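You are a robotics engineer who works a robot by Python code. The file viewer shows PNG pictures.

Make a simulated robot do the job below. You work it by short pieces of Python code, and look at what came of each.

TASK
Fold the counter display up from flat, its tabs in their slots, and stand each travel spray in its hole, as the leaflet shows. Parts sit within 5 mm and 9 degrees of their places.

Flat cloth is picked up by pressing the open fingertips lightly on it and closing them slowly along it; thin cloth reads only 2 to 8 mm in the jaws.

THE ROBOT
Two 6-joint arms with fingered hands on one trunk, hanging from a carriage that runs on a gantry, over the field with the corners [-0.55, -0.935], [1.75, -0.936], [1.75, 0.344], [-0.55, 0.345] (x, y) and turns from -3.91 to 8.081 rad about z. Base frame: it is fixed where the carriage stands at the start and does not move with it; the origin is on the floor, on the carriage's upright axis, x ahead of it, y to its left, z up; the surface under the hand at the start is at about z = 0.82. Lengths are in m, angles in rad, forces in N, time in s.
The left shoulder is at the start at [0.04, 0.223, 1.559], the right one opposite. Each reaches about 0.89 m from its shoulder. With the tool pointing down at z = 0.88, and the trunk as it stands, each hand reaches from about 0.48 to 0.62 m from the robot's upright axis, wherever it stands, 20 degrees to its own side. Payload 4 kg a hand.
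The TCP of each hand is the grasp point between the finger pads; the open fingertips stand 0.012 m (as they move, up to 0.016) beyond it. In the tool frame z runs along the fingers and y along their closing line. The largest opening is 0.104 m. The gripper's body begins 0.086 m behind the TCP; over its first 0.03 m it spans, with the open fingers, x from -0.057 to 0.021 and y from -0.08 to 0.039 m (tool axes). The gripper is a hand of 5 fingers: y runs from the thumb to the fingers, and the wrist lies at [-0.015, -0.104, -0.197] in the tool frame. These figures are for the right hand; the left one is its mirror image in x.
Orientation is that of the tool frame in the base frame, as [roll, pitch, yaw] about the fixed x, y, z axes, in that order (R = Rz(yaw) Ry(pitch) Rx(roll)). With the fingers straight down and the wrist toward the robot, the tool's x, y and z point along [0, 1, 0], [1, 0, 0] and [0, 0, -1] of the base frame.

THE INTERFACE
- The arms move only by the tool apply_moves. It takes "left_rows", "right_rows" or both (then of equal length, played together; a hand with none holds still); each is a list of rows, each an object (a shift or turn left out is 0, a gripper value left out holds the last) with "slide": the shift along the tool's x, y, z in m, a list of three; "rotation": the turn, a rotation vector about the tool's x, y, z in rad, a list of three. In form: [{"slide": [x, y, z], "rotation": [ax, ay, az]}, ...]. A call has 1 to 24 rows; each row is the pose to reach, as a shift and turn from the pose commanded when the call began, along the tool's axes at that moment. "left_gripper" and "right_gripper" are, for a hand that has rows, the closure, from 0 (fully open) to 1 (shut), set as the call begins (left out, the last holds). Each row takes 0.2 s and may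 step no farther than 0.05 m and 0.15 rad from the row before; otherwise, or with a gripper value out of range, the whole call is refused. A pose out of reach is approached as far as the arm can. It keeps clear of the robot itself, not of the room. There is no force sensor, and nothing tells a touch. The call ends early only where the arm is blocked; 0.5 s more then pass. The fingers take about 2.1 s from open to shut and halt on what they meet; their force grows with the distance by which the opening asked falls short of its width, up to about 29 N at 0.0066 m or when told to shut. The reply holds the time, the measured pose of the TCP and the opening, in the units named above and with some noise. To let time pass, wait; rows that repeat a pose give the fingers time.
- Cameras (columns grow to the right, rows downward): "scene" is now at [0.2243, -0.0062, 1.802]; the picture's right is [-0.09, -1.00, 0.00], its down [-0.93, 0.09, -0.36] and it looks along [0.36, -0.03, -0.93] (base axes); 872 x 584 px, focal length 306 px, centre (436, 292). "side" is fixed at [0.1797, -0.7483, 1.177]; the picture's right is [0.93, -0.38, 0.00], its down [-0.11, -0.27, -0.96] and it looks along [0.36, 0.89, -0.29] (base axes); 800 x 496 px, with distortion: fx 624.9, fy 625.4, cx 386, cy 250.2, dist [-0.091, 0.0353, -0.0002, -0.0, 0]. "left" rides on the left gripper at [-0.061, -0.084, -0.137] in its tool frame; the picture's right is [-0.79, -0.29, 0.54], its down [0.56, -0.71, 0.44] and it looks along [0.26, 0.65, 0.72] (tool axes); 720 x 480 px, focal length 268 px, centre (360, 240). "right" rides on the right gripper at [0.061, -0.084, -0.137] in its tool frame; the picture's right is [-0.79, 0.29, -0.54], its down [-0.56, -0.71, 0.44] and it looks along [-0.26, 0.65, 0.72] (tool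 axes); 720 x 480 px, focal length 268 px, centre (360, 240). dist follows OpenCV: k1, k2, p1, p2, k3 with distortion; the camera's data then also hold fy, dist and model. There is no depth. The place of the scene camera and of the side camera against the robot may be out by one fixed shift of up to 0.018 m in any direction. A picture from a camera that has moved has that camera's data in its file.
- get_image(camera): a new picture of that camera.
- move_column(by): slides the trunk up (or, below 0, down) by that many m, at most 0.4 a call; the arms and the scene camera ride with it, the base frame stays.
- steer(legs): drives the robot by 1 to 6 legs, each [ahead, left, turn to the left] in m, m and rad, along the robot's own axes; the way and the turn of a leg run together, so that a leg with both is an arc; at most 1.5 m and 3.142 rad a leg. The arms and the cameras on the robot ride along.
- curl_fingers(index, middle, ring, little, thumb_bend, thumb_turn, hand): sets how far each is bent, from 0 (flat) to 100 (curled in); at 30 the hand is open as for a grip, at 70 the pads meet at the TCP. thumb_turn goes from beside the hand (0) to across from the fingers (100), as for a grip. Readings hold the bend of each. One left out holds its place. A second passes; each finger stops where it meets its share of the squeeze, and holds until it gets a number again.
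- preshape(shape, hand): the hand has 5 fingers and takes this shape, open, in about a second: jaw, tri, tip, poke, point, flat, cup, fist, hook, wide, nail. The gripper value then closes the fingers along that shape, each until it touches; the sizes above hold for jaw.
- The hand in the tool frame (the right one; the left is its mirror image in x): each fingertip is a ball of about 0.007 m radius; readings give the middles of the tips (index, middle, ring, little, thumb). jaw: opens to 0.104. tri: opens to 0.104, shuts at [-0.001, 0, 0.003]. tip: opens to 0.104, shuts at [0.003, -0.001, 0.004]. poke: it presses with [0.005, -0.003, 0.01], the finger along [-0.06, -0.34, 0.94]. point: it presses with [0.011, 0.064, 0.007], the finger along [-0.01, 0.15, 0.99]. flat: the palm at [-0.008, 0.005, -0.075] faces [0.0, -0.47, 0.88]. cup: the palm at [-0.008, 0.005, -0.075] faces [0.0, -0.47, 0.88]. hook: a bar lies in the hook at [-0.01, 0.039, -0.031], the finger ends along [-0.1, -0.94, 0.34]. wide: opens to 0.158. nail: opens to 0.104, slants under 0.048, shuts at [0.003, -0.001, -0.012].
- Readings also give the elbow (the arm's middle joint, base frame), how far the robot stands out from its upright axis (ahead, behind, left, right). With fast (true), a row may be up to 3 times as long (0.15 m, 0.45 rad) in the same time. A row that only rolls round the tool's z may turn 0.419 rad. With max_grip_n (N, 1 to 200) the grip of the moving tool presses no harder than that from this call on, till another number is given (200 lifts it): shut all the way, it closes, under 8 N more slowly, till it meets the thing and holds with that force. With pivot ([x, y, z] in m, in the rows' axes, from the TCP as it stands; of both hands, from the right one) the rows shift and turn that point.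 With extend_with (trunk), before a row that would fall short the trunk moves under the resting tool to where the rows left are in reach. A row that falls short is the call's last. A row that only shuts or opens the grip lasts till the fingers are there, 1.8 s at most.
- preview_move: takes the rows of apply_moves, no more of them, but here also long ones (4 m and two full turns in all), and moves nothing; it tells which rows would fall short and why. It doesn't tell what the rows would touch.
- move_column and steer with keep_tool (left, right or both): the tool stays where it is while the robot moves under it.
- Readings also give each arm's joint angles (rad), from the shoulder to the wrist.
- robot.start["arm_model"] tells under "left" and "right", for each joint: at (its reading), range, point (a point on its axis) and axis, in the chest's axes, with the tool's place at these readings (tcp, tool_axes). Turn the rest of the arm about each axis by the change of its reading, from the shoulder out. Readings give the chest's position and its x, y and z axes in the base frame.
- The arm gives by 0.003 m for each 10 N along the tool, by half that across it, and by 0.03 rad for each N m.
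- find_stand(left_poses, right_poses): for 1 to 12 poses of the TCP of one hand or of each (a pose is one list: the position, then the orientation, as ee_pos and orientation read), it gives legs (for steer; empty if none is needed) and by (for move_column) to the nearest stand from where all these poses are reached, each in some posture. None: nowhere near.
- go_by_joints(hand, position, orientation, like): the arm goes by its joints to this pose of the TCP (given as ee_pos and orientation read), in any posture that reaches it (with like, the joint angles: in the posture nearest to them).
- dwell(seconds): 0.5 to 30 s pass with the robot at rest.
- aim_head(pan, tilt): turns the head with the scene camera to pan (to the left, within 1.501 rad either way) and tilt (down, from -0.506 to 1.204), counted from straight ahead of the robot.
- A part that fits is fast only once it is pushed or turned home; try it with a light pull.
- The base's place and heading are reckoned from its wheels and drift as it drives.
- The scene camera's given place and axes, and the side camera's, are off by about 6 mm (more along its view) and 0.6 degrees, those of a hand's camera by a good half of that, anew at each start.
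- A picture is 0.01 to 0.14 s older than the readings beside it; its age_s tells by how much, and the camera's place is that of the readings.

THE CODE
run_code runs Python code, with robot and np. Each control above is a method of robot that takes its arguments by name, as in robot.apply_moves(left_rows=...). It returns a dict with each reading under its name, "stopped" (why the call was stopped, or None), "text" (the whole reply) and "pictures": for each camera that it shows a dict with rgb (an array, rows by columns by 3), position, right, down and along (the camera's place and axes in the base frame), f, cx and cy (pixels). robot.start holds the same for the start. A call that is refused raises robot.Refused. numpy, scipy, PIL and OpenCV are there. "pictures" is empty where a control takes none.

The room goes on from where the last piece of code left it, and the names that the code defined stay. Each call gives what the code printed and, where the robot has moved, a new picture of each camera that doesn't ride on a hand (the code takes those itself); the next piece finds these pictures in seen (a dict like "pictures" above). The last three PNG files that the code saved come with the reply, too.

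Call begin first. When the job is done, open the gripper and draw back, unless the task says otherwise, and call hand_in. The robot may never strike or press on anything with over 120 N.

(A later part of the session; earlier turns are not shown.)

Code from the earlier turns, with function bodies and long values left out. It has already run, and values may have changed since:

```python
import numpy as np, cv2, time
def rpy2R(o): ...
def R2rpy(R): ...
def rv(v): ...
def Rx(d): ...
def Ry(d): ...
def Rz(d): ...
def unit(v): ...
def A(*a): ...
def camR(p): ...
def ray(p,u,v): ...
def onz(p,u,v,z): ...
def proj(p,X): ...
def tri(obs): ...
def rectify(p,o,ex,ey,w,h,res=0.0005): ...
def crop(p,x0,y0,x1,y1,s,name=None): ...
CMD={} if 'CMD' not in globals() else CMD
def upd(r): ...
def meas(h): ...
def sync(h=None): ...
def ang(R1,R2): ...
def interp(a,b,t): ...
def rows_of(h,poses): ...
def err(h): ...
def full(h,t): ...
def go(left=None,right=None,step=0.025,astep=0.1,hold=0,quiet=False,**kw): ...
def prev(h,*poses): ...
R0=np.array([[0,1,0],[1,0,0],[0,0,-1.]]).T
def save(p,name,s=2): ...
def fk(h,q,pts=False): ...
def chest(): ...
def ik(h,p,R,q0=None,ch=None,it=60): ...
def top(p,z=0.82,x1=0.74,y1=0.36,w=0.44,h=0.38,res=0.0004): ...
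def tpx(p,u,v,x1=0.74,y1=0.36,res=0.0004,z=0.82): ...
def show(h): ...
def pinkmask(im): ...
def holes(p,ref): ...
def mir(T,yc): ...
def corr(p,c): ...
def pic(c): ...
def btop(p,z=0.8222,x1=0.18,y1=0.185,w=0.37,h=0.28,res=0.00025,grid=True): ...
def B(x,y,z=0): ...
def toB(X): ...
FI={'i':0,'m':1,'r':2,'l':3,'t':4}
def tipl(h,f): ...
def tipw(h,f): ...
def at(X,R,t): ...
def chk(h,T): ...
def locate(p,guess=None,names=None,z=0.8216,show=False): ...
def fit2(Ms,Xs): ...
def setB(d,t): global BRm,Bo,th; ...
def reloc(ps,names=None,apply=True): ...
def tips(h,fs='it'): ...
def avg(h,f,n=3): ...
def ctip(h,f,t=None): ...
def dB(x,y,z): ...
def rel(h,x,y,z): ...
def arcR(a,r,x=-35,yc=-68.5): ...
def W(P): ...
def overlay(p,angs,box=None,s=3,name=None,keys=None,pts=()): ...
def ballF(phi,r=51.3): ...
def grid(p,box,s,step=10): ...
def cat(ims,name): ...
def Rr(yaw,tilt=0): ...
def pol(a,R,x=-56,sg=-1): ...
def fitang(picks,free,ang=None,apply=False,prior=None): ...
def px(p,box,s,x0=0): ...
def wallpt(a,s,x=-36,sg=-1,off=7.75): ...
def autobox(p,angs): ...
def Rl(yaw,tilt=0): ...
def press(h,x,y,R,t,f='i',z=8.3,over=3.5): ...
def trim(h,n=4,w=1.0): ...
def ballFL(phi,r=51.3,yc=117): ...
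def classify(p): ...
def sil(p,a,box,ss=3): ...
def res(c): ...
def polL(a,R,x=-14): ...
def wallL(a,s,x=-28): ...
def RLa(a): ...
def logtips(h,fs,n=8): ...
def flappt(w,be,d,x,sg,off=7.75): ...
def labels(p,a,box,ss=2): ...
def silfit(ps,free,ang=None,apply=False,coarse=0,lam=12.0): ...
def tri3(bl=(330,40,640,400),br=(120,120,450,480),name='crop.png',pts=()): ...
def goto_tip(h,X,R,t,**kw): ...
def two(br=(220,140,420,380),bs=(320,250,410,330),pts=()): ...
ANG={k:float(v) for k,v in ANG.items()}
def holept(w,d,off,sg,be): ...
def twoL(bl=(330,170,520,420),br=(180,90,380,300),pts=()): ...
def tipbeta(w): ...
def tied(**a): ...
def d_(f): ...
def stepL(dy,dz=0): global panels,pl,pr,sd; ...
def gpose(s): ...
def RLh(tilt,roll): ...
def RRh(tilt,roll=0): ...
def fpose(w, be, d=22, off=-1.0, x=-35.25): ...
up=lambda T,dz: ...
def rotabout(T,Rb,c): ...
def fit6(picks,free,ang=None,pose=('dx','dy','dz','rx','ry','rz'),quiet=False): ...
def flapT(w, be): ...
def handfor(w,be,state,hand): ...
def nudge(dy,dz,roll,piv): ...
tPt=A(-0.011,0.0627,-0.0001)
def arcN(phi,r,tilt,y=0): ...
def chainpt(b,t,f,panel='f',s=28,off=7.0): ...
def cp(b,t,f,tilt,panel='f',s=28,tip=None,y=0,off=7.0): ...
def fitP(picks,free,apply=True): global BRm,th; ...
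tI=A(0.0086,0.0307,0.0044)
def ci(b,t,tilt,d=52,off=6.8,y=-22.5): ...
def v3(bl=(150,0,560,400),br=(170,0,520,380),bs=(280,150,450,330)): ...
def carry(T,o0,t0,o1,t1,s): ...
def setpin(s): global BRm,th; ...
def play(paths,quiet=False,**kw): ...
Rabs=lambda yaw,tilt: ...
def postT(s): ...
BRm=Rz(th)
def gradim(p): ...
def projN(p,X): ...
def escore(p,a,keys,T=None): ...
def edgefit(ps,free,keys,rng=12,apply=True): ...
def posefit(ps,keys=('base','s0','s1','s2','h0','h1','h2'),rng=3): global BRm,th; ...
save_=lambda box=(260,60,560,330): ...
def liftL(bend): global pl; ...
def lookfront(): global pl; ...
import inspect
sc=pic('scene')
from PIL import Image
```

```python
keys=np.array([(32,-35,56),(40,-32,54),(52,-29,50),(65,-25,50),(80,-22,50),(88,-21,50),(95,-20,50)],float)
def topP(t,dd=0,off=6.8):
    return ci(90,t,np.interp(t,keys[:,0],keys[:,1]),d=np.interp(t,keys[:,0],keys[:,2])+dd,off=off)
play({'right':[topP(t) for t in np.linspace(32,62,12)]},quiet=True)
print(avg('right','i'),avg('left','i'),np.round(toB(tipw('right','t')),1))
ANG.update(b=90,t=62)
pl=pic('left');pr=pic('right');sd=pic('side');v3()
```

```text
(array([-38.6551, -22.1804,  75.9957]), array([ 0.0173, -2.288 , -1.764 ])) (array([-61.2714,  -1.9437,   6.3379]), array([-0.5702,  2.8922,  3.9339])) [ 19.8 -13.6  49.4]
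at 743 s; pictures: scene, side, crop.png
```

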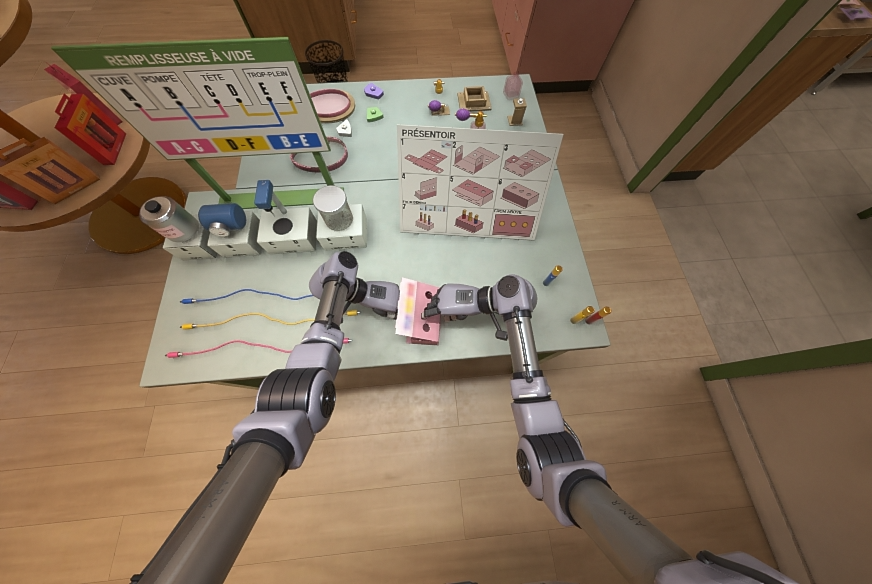

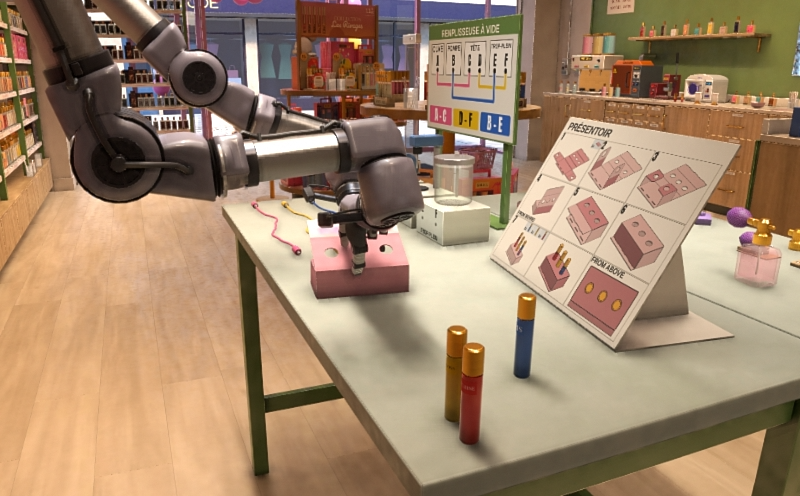

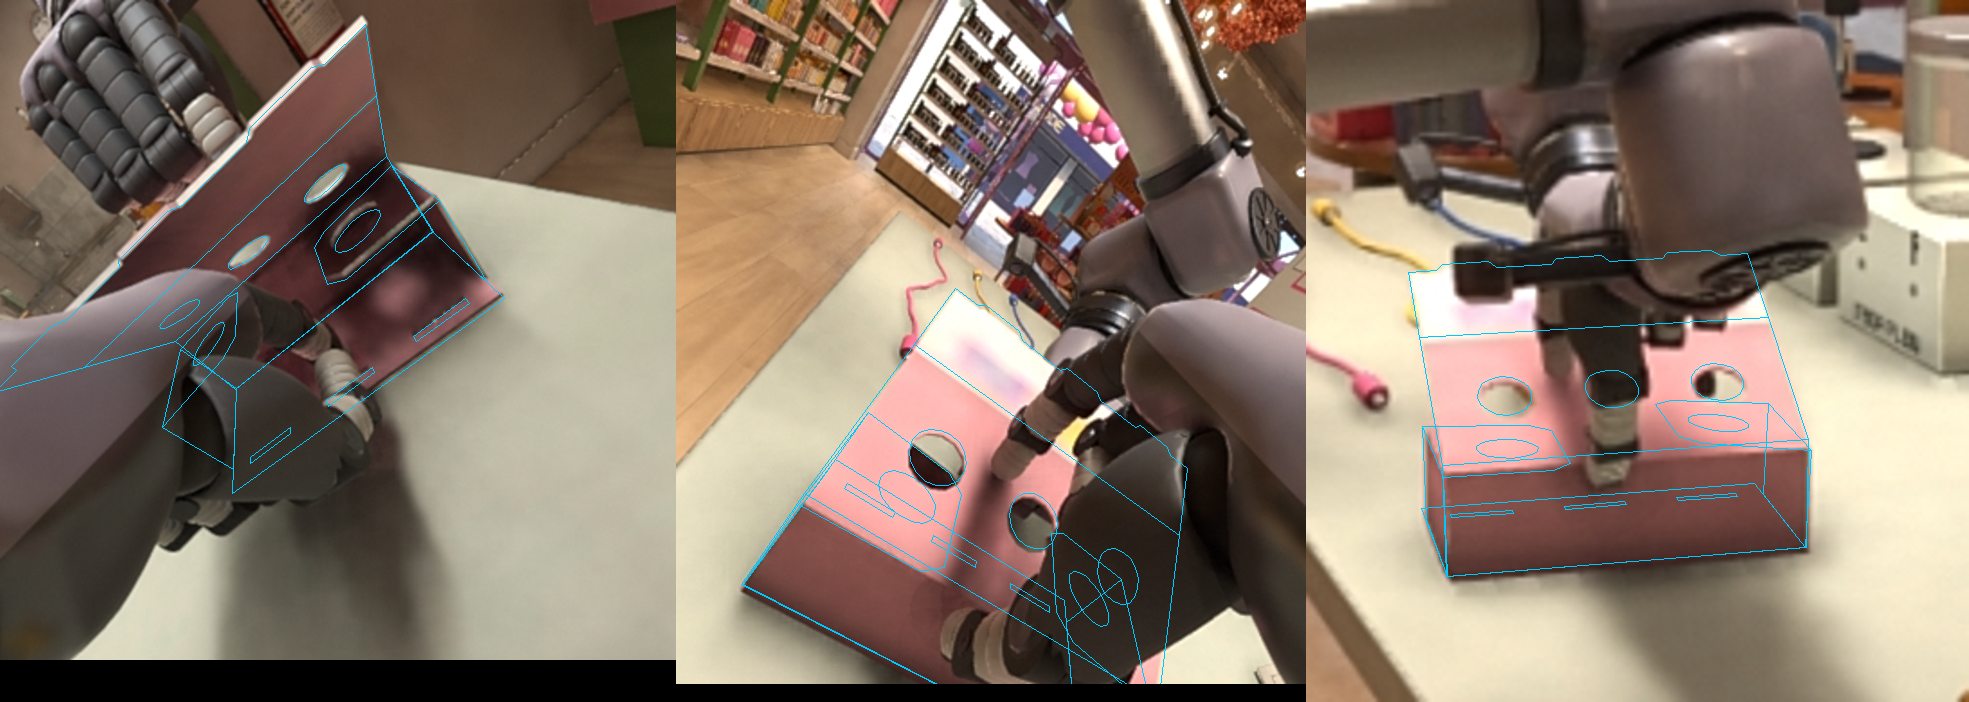

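```python
play({'right':[topP(t) for t in np.linspace(62,69,5)]},quiet=True)
print(avg('right','i'),avg('left','i'))
ANG.update(b=90,t=69)
pl=pic('left');pr=pic('right');sd=pic('side');v3()
```

```text
(array([-42.7258, -21.0903,  72.8236]), array([ 0.572 , -2.9709,  0.2546])) (array([-61.3884,  -1.5845,   7.2736]), array([0.6298, 2.4922, 3.8339]))
at 744 s; pictures: scene, side, crop.png
```

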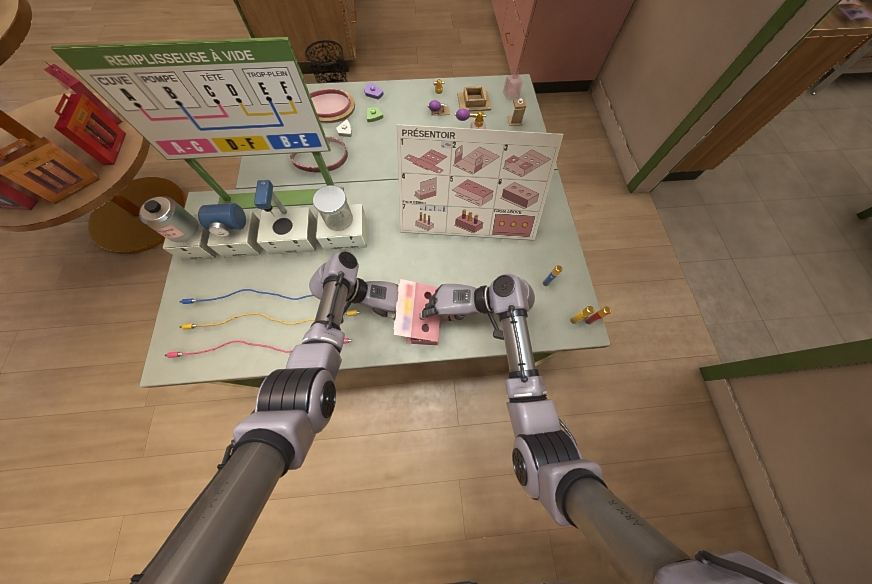

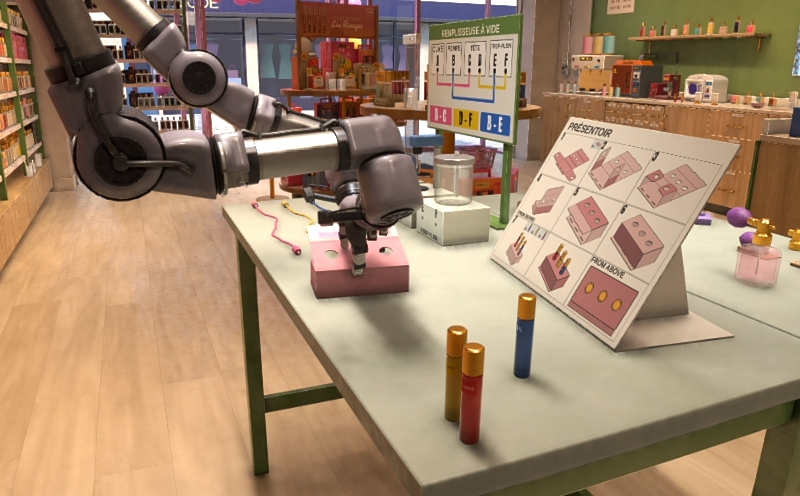

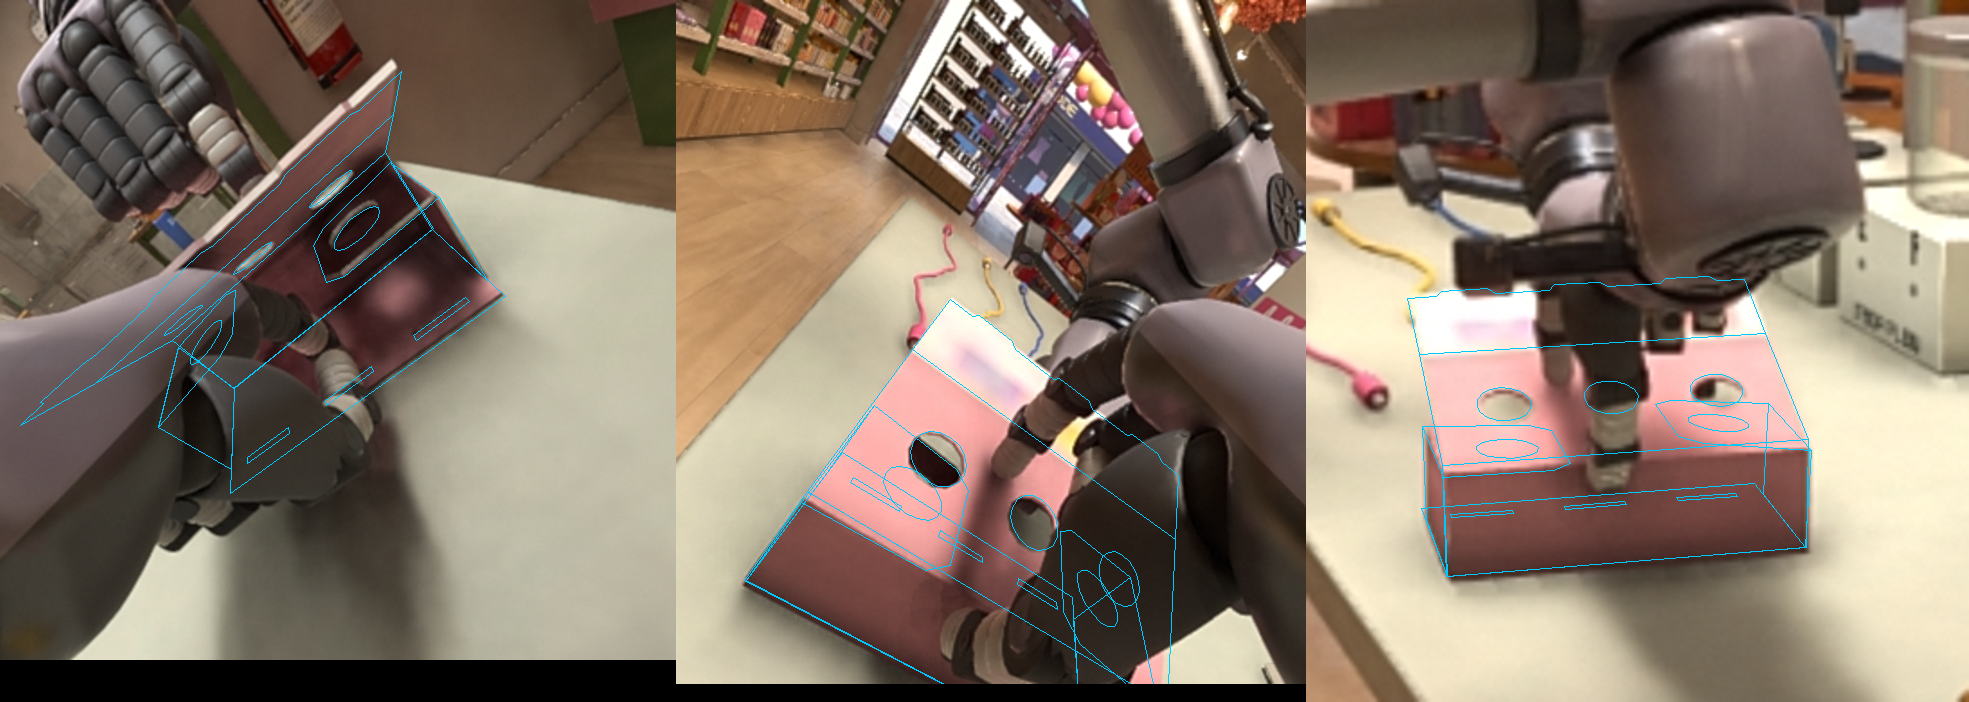

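```python
R=CMD['left'][1]
L=[(rel('left',0,0,2),R),(rel('left',0,0,4),R),(rel('left',-1,0,6),R),(rel('left',-4,0,7),R),(rel('left',-8,0,7.5),R),(rel('left',-14,0,7.5),R)]
play({'left':L,'right':[topP(t) for t in [69.5,70,70,70.5,71.5,73]]},quiet=True)
print(avg('right','i'),avg('left','i'))
ANG.update(b=90,t=73)
pl=pic('left');pr=pic('right');sd=pic('side');v3()
```

```text
(array([-45.595 , -20.8191,  68.3728]), array([ 0.7552, -0.723 , -0.2171])) (array([-77.7567,  -3.8162,   7.5209]), array([-1.0372,  3.8456, -0.4661]))
at 746 s; pictures: scene, side, crop.png
```

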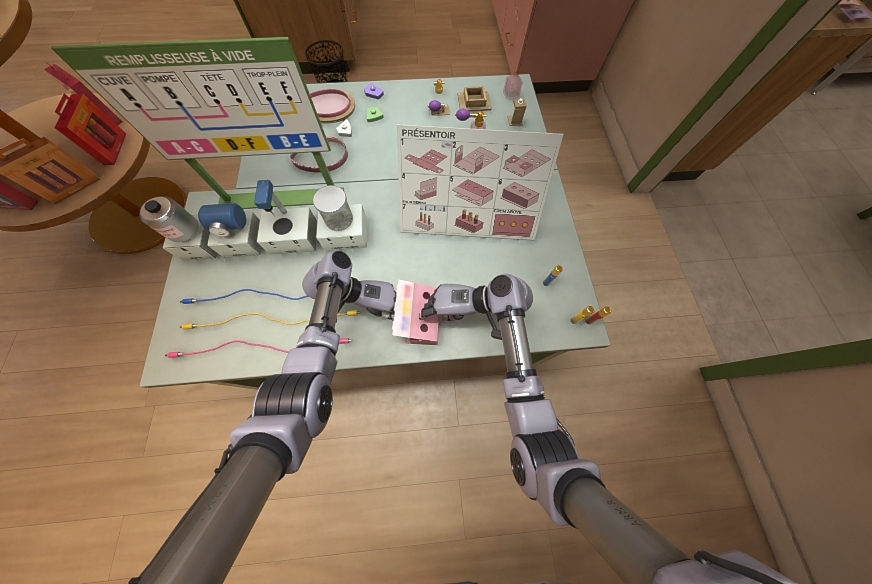

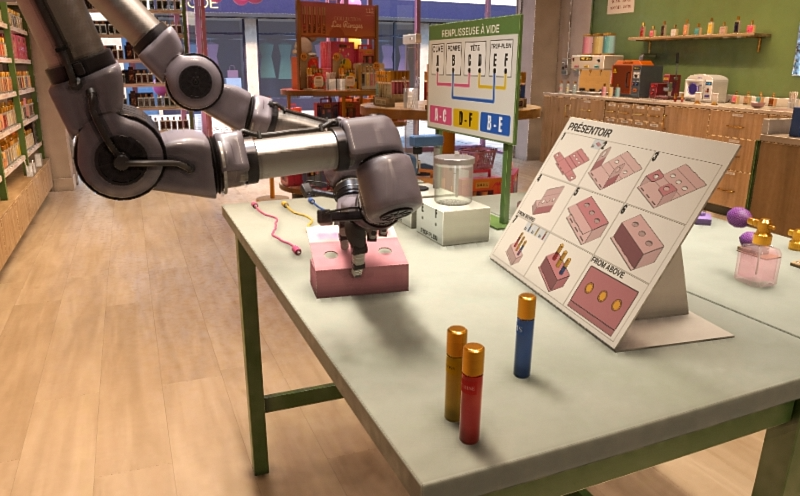

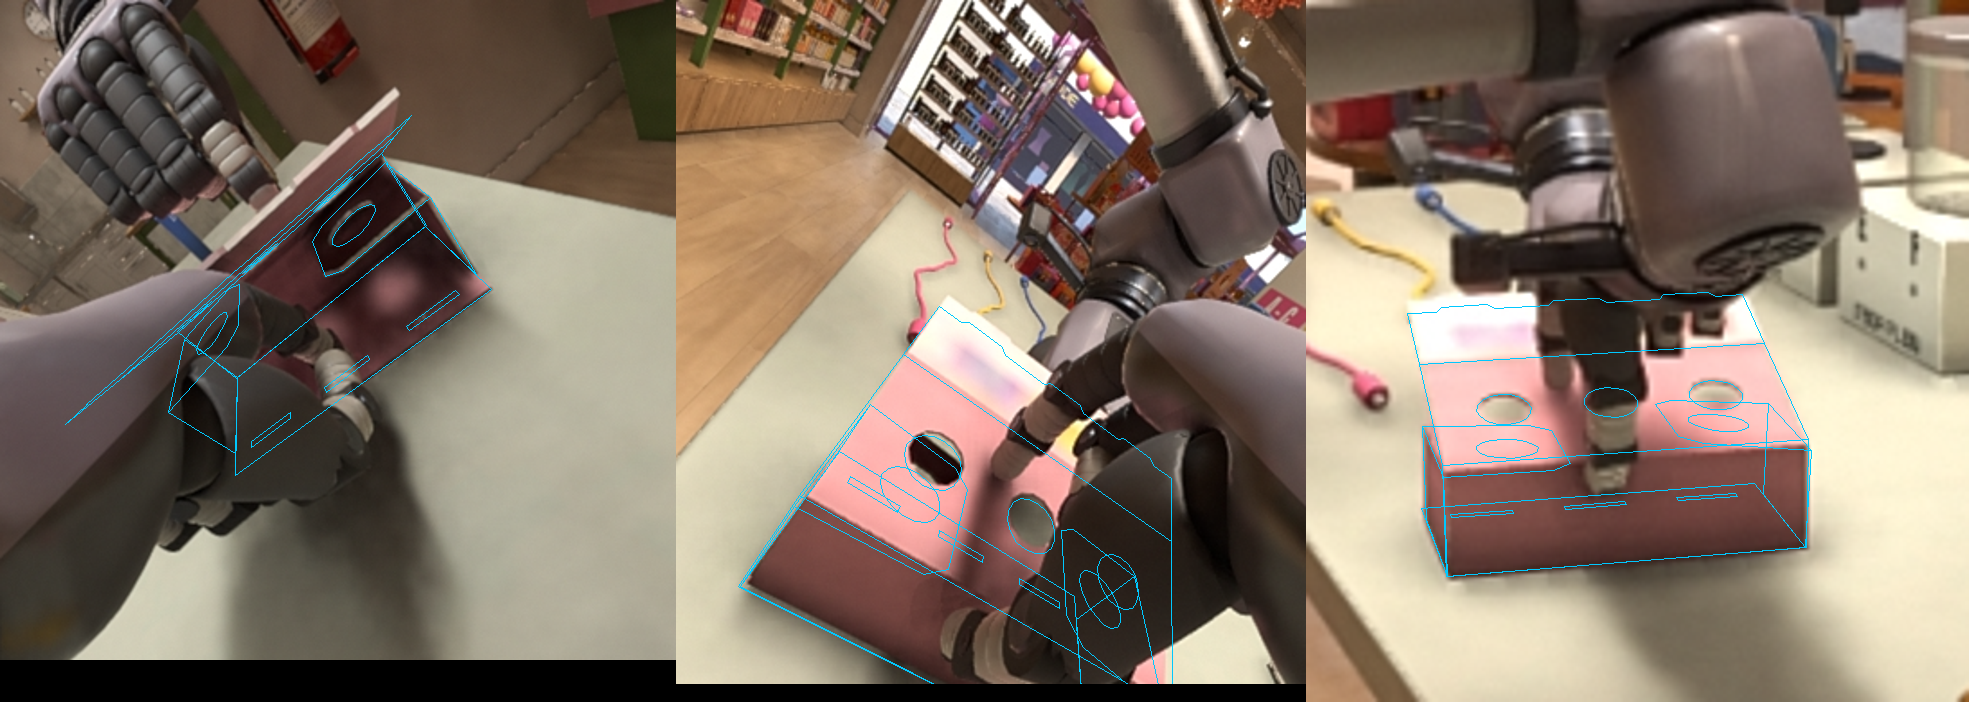

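```python
R=CMD['left'][1]
xs=[-3,-8,-15,-23,-32,-42,-52,-62,-72]
L=[(rel('left',x,0,min(4,1.5+0.3*abs(x))),R) for x in xs]
play({'left':L,'right':[topP(t) for t in [73.5,74.5,76,77.5,79,80.5,82,83,84]]},quiet=True)
print(avg('right','i'),avg('left','i'),np.round(toB(tipw('right','t')),1))
ANG.update(b=90,t=83)
pl=pic('left');pr=pic('right');sd=pic('side');v3()
```

```text
(array([-48.842 , -21.6719,  59.7699]), array([ 0.3219, -0.9251, -1.4814])) (array([-146.5015,   -3.1592,   14.6483]), array([-1.468 ,  3.2348,  1.8339])) [ 12.2 -13.6  36.9]
at 748 s; pictures: scene, side, crop.png
```

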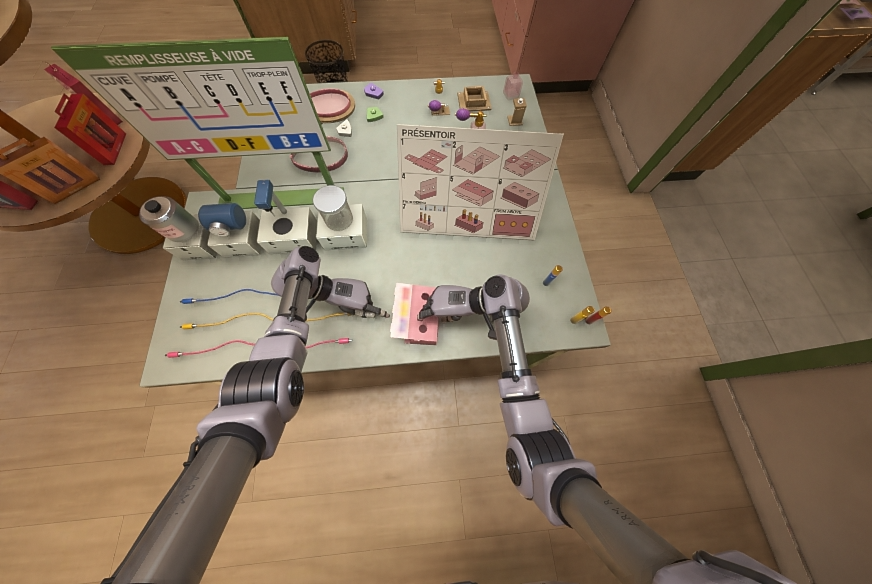

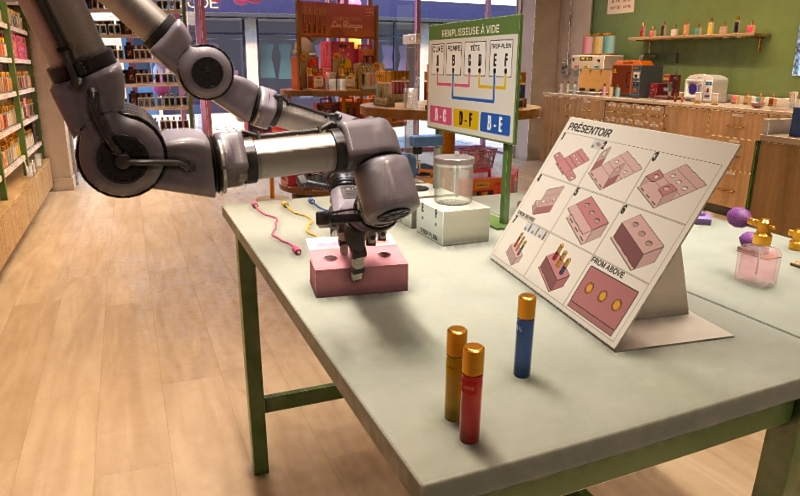

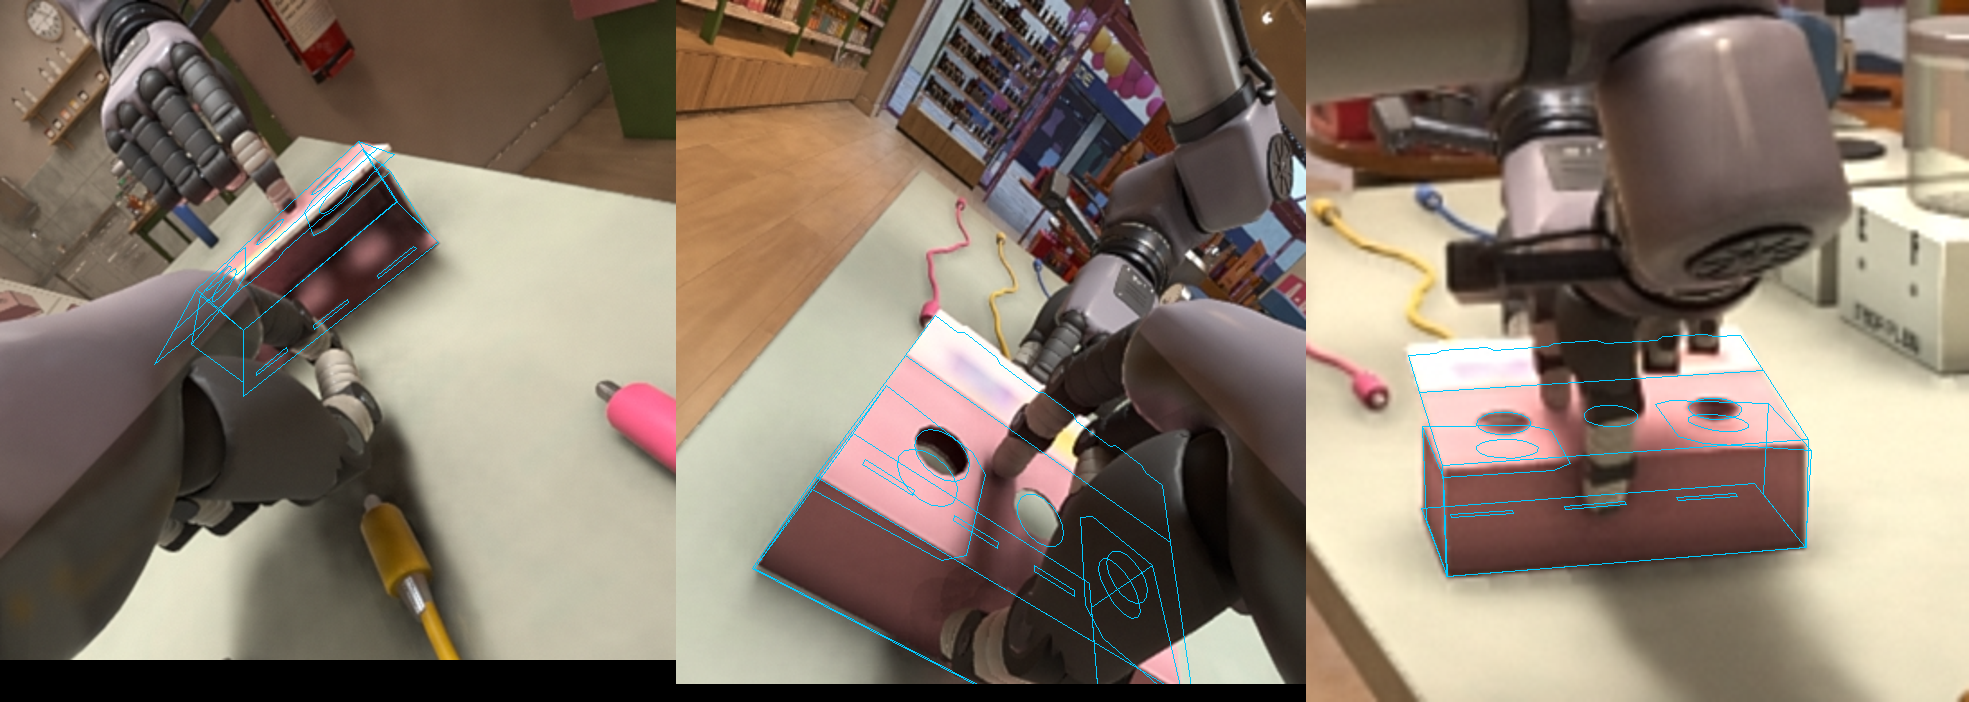

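```python
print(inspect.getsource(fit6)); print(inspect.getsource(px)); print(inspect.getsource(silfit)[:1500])
cat([overlay(pl,ANG,box=(270,70,430,230),s=6),overlay(pr,ANG,box=(200,160,400,380),s=4.5)],'crop.png')
cat([crop(pl,270,70,430,230,6),crop(pr,200,160,400,380,4.5)],'crop2.png')
```

```text
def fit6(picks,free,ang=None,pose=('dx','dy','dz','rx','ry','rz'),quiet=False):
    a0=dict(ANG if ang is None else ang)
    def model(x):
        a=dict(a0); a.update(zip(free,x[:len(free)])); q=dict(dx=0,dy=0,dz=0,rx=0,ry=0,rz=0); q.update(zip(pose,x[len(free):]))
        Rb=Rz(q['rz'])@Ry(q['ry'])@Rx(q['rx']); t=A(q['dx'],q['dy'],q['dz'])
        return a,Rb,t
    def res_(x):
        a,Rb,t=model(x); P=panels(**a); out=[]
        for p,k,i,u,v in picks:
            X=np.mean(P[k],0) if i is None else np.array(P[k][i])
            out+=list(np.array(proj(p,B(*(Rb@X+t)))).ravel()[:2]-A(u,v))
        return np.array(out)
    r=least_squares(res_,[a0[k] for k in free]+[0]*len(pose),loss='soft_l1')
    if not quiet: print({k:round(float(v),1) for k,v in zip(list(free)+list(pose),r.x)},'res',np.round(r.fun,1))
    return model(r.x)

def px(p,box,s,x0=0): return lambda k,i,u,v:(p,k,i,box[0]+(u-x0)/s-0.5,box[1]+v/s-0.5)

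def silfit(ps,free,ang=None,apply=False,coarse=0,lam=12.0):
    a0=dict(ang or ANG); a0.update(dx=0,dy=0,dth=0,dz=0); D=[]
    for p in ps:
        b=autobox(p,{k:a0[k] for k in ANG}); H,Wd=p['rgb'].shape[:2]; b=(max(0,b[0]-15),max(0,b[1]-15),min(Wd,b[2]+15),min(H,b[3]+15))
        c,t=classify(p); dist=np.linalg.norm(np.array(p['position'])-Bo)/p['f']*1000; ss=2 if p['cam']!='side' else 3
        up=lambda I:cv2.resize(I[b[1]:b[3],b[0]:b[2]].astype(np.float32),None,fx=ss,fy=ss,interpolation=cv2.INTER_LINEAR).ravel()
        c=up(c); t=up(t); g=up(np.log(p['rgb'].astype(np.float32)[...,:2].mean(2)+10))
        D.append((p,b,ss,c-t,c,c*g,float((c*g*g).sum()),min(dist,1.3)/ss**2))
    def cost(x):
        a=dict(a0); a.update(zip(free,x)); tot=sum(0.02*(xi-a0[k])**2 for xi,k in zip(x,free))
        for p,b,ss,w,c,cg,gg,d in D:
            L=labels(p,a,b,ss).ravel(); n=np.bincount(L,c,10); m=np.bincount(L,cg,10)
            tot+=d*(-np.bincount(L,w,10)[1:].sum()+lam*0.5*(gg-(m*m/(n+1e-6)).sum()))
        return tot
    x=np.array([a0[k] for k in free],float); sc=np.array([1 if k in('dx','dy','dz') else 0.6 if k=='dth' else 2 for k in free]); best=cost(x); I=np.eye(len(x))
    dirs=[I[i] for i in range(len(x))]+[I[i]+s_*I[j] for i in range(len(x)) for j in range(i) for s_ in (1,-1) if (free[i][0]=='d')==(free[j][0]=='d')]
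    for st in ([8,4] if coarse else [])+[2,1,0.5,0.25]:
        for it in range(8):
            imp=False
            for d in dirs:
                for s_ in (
at 748 s; pictures: crop.png, crop2.png
```

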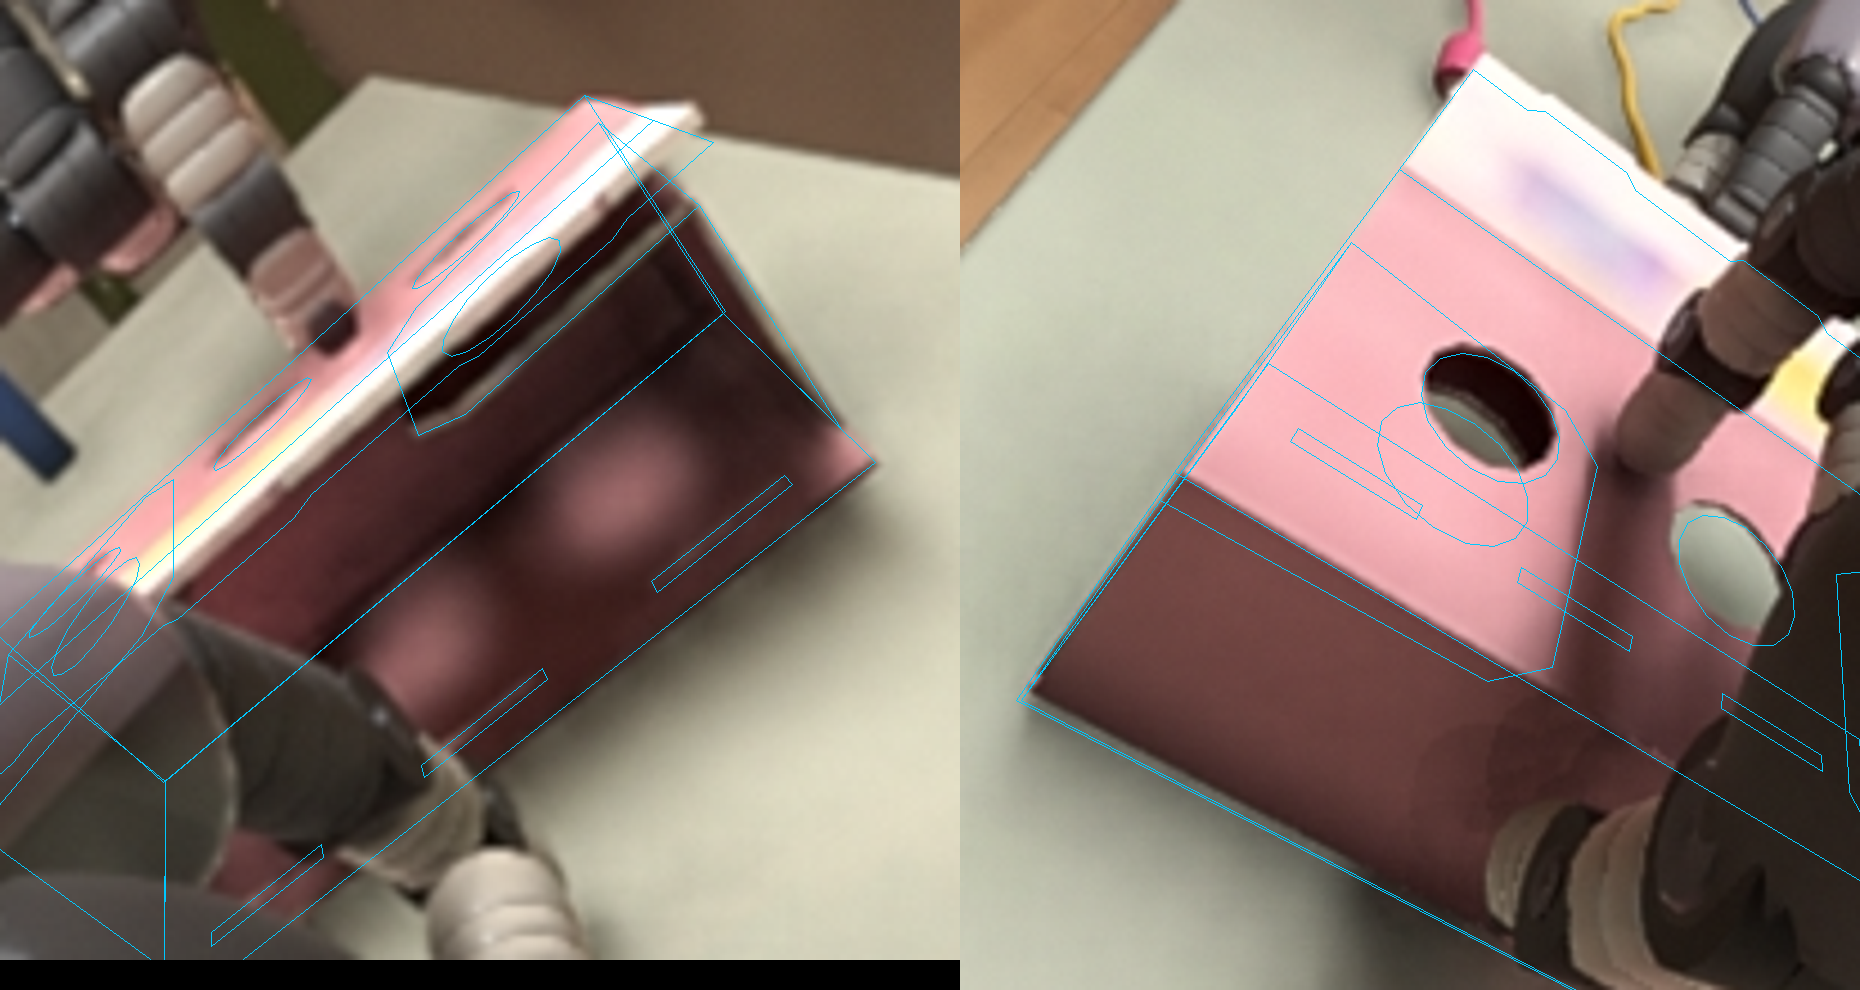

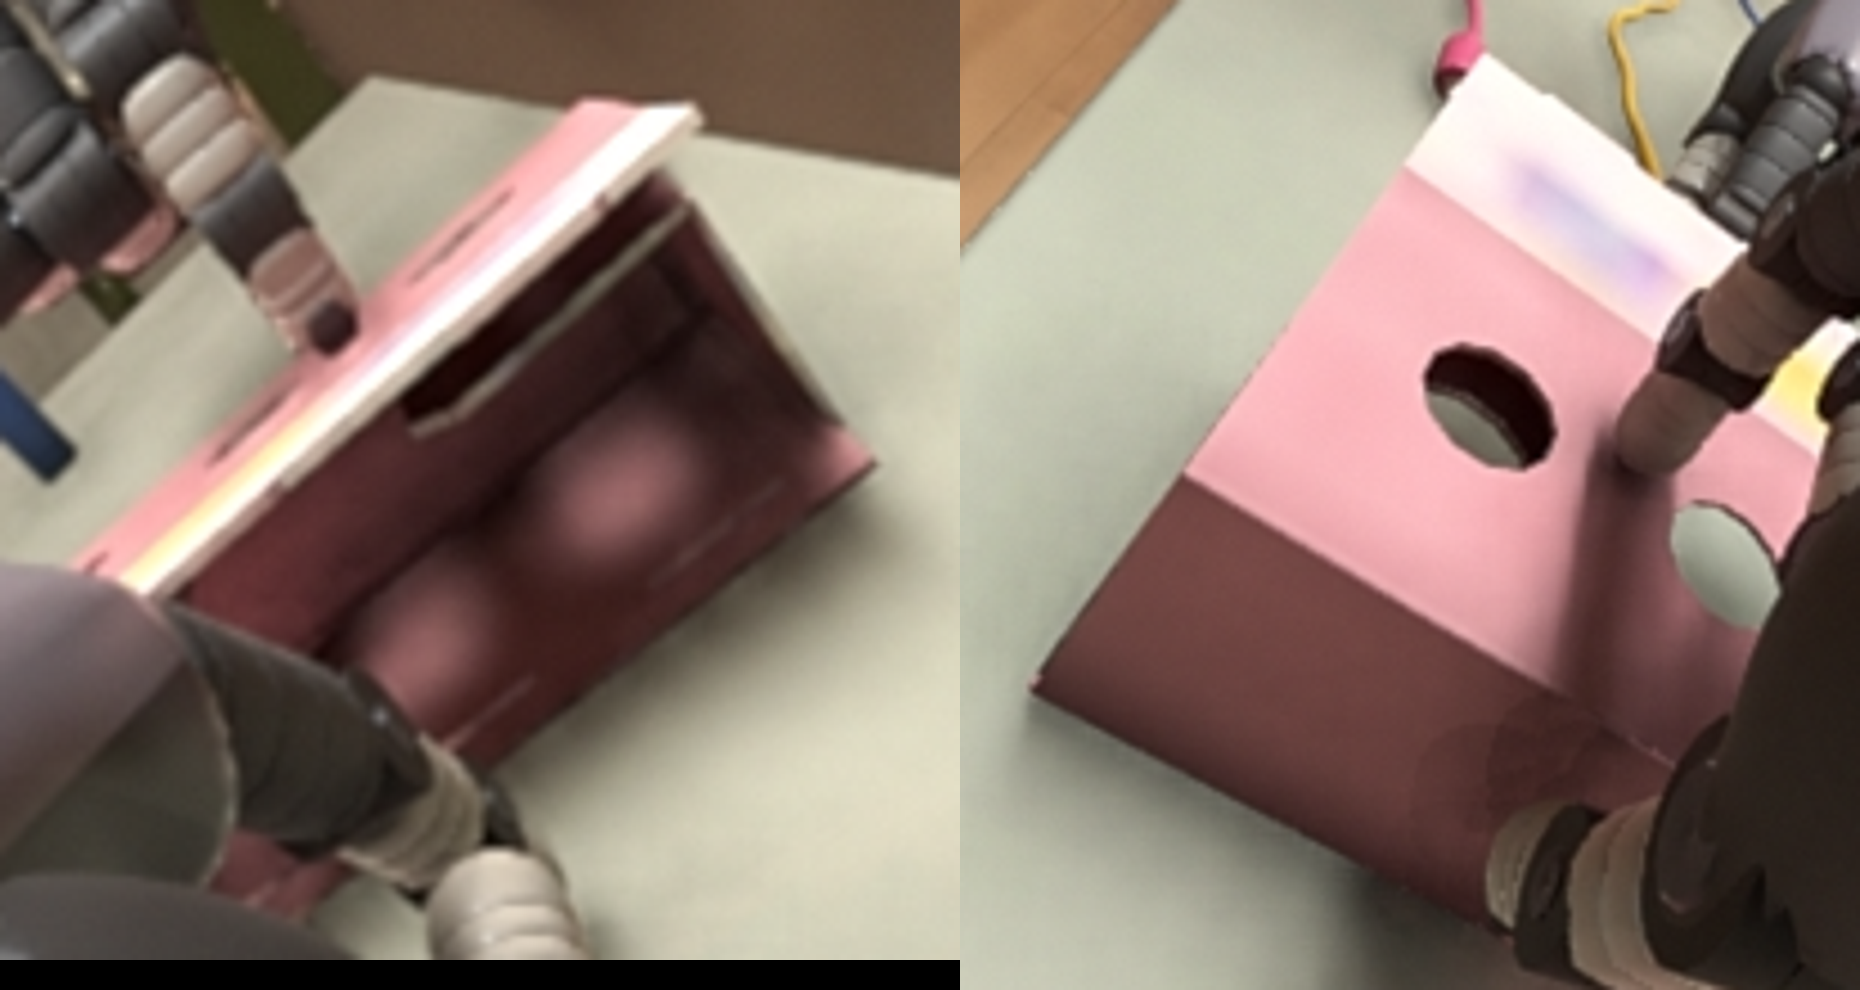

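```python
a=px(pl,(270,70,430,230),6); b_=px(pr,(200,160,400,380),4.5,960)
picks=[a('base',2,876,463),a('wallR',2,690,203),a('flapR',3,415,430),a('front',14,697,112),a('back',2,585,101),a('s2',None,715,533),a('h2',None,463,237),a('h1',None,255,417),
 b_('back',3,1033,690),b_('back',2,1186,473),b_('top',2,1406,164),b_('front',14,1483,55),b_('h2',None,1490,406),b_('h1',None,1730,565)]
_=fit6(picks,['b','t','f'],pose=('dx','dy','rz'))
_=fit6(picks,['b','t','f'])
_=fit6(picks[:8],['b','t','f'],pose=('dx','dy','rz'))
_=fit6(picks[8:],['b','t','f'],pose=('dx','dy','rz'))
```

```text
{'b': 89.4, 't': 82.6, 'f': -2.3, 'dx': -2.1, 'dy': 0.6, 'rz': 0.5} res [ 0.6  0.4  2.   0.7  0.7  1.6  0.4  0.1 -0.4 -0.4  1.4  0.8 -0.1  0.5  0.5  1.3 -1.2  1.  -0.6 -0.7 -0.1 -0.6  0.1 -0.5  1.9  1.   2.7  1.2]
{'b': 89.7, 't': 83.6, 'f': -2.7, 'dx': -3.0, 'dy': 0.9, 'dz': 0.6, 'rx': 0.7, 'ry': 1.4, 'rz': 0.3} res [-0.5 -0.1  1.2 -0.5 -0.5  0.3  0.5  0.1  0.  -0.2  0.2  0.3  0.1  0.4  0.2  0.7  0.1  0.2 -1.2 -0.7 -0.4 -0.5  0.1 -0.6  1.7  0.8  3.1  0.7]
{'b': 94.6, 't': 75.7, 'f': 1.3, 'dx': 1.5, 'dy': 0.3, 'rz': 0.1} res [-0.8 -0.5  1.   0.1  0.2  0.5 -0.2  0.1  0.1 -0.3  0.4 -0.3 -0.5 -0.2 -0.   0.7]
{'b': 89.0, 't': 83.8, 'f': -3.5, 'dx': -3.4, 'dy': 0.6, 'rz': 0.7} res [-0.2 -0.2 -0.  -1.3 -0.9 -0.2 -0.6 -0.4  1.6  0.8  2.2  0.7]
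at 748 s; pictures: none, as the robot has not moved
```

```python
fitP(picks,['b','t','f'])
print(np.round(ctip('right','i',tI),1))
for i in range(5):
    go(right=(rel('right',-0.2,0,-2),CMD['right'][1]),quiet=True)
    m,e=avg('right','i'); print(np.round(ctip('right','i',tI),1),np.round(m,1),np.round(e,1),np.round(tipl('right','i')*1000,1))
ANG.update(b=90,t=90,f=0,aL=90,fL=90)
pl=pic('left');pr=pic('right');sd=pic('side');v3()
```

```text
{'b': 89.4, 't': 82.6, 'f': -2.3, 'dx': -2.1, 'dy': 0.6, 'rz': 0.5} res [ 0.6  0.4  2.   0.7  0.7  1.6  0.4  0.1 -0.4 -0.4  1.4  0.8 -0.1  0.5  0.5  1.3 -1.2  1.  -0.6 -0.7 -0.1 -0.6  0.1 -0.5  1.9  1.   2.7  1.2]
[-47.1 -22.7  60. ]
[-47.3 -22.7  58. ] [-46.4 -22.   58. ] [ 0.1 -1.6 -1.3] [ 8.2 31.8  3.5]
[-47.5 -22.7  56. ] [-47.3 -21.7  56.5] [-0.  -0.  -0.1] [ 7.6 30.8  3.8]
[-47.7 -22.7  54. ] [-46.7 -21.8  54. ] [-0.2 -0.8 -0.6] [ 7.6 30.8  3.8]
[-47.9 -22.7  52. ] [-46.8 -21.8  53.4] [ 1.  -0.6  1.8] [ 8.7 30.   4.6]
[-48.1 -22.7  50. ] [-48.2 -21.7  52. ] [ 0.8 -1.5  1.8] [ 8.4 32.2  5. ]
at 752 s; pictures: scene, side, crop.png
```

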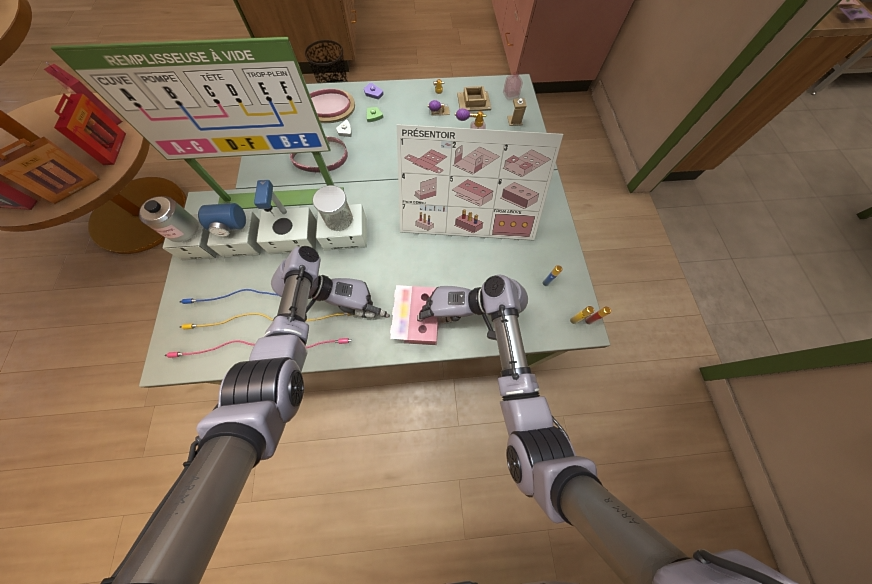

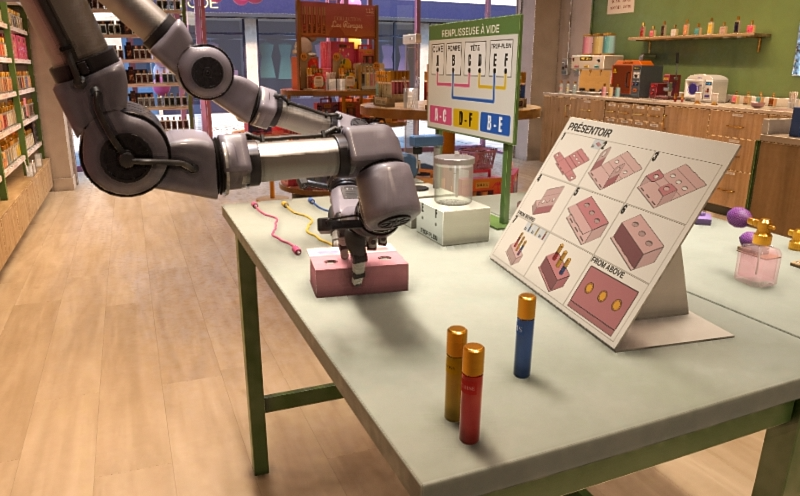

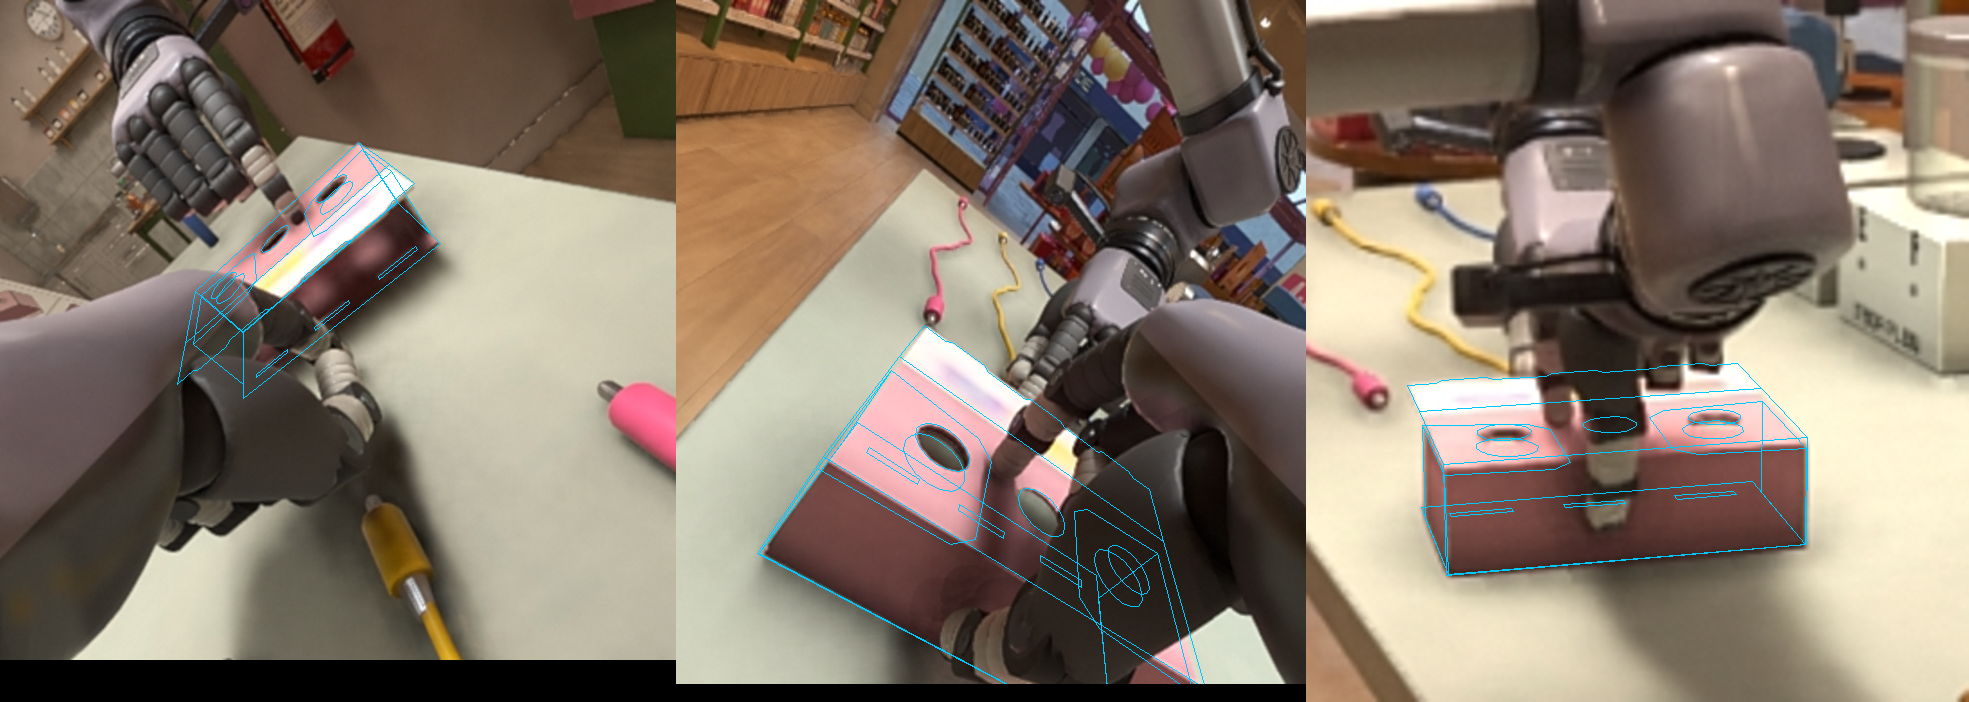

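```python
print(avg('right','t'))
T0=at(B(-146,0,85),RLh(-12,0),tPt)
go(left=T0,quiet=True)
T1=at(B(-107,0,66),RLh(-12,0),tPt)
go(left=T1,quiet=True)
print(avg('left','i'),ctip('left','i',tPt))
pl=pic('left');pr=pic('right');sd=pic('side');
cat([overlay(pl,ANG,box=(230,130,500,400),s=3.6),overlay(pr,ANG,box=(200,150,470,420),s=3.6)],'crop.png')
```

```text
(array([ 13.6248, -13.6628,  29.9718]), array([ 0.7822, -1.5153,  1.8186]))
(array([-110.1899,   -1.6519,   66.7524]), array([-1.041 ,  2.1406,  0.4339])) [-107.   -0.   66.]
at 754 s; pictures: scene, side, crop.png
```

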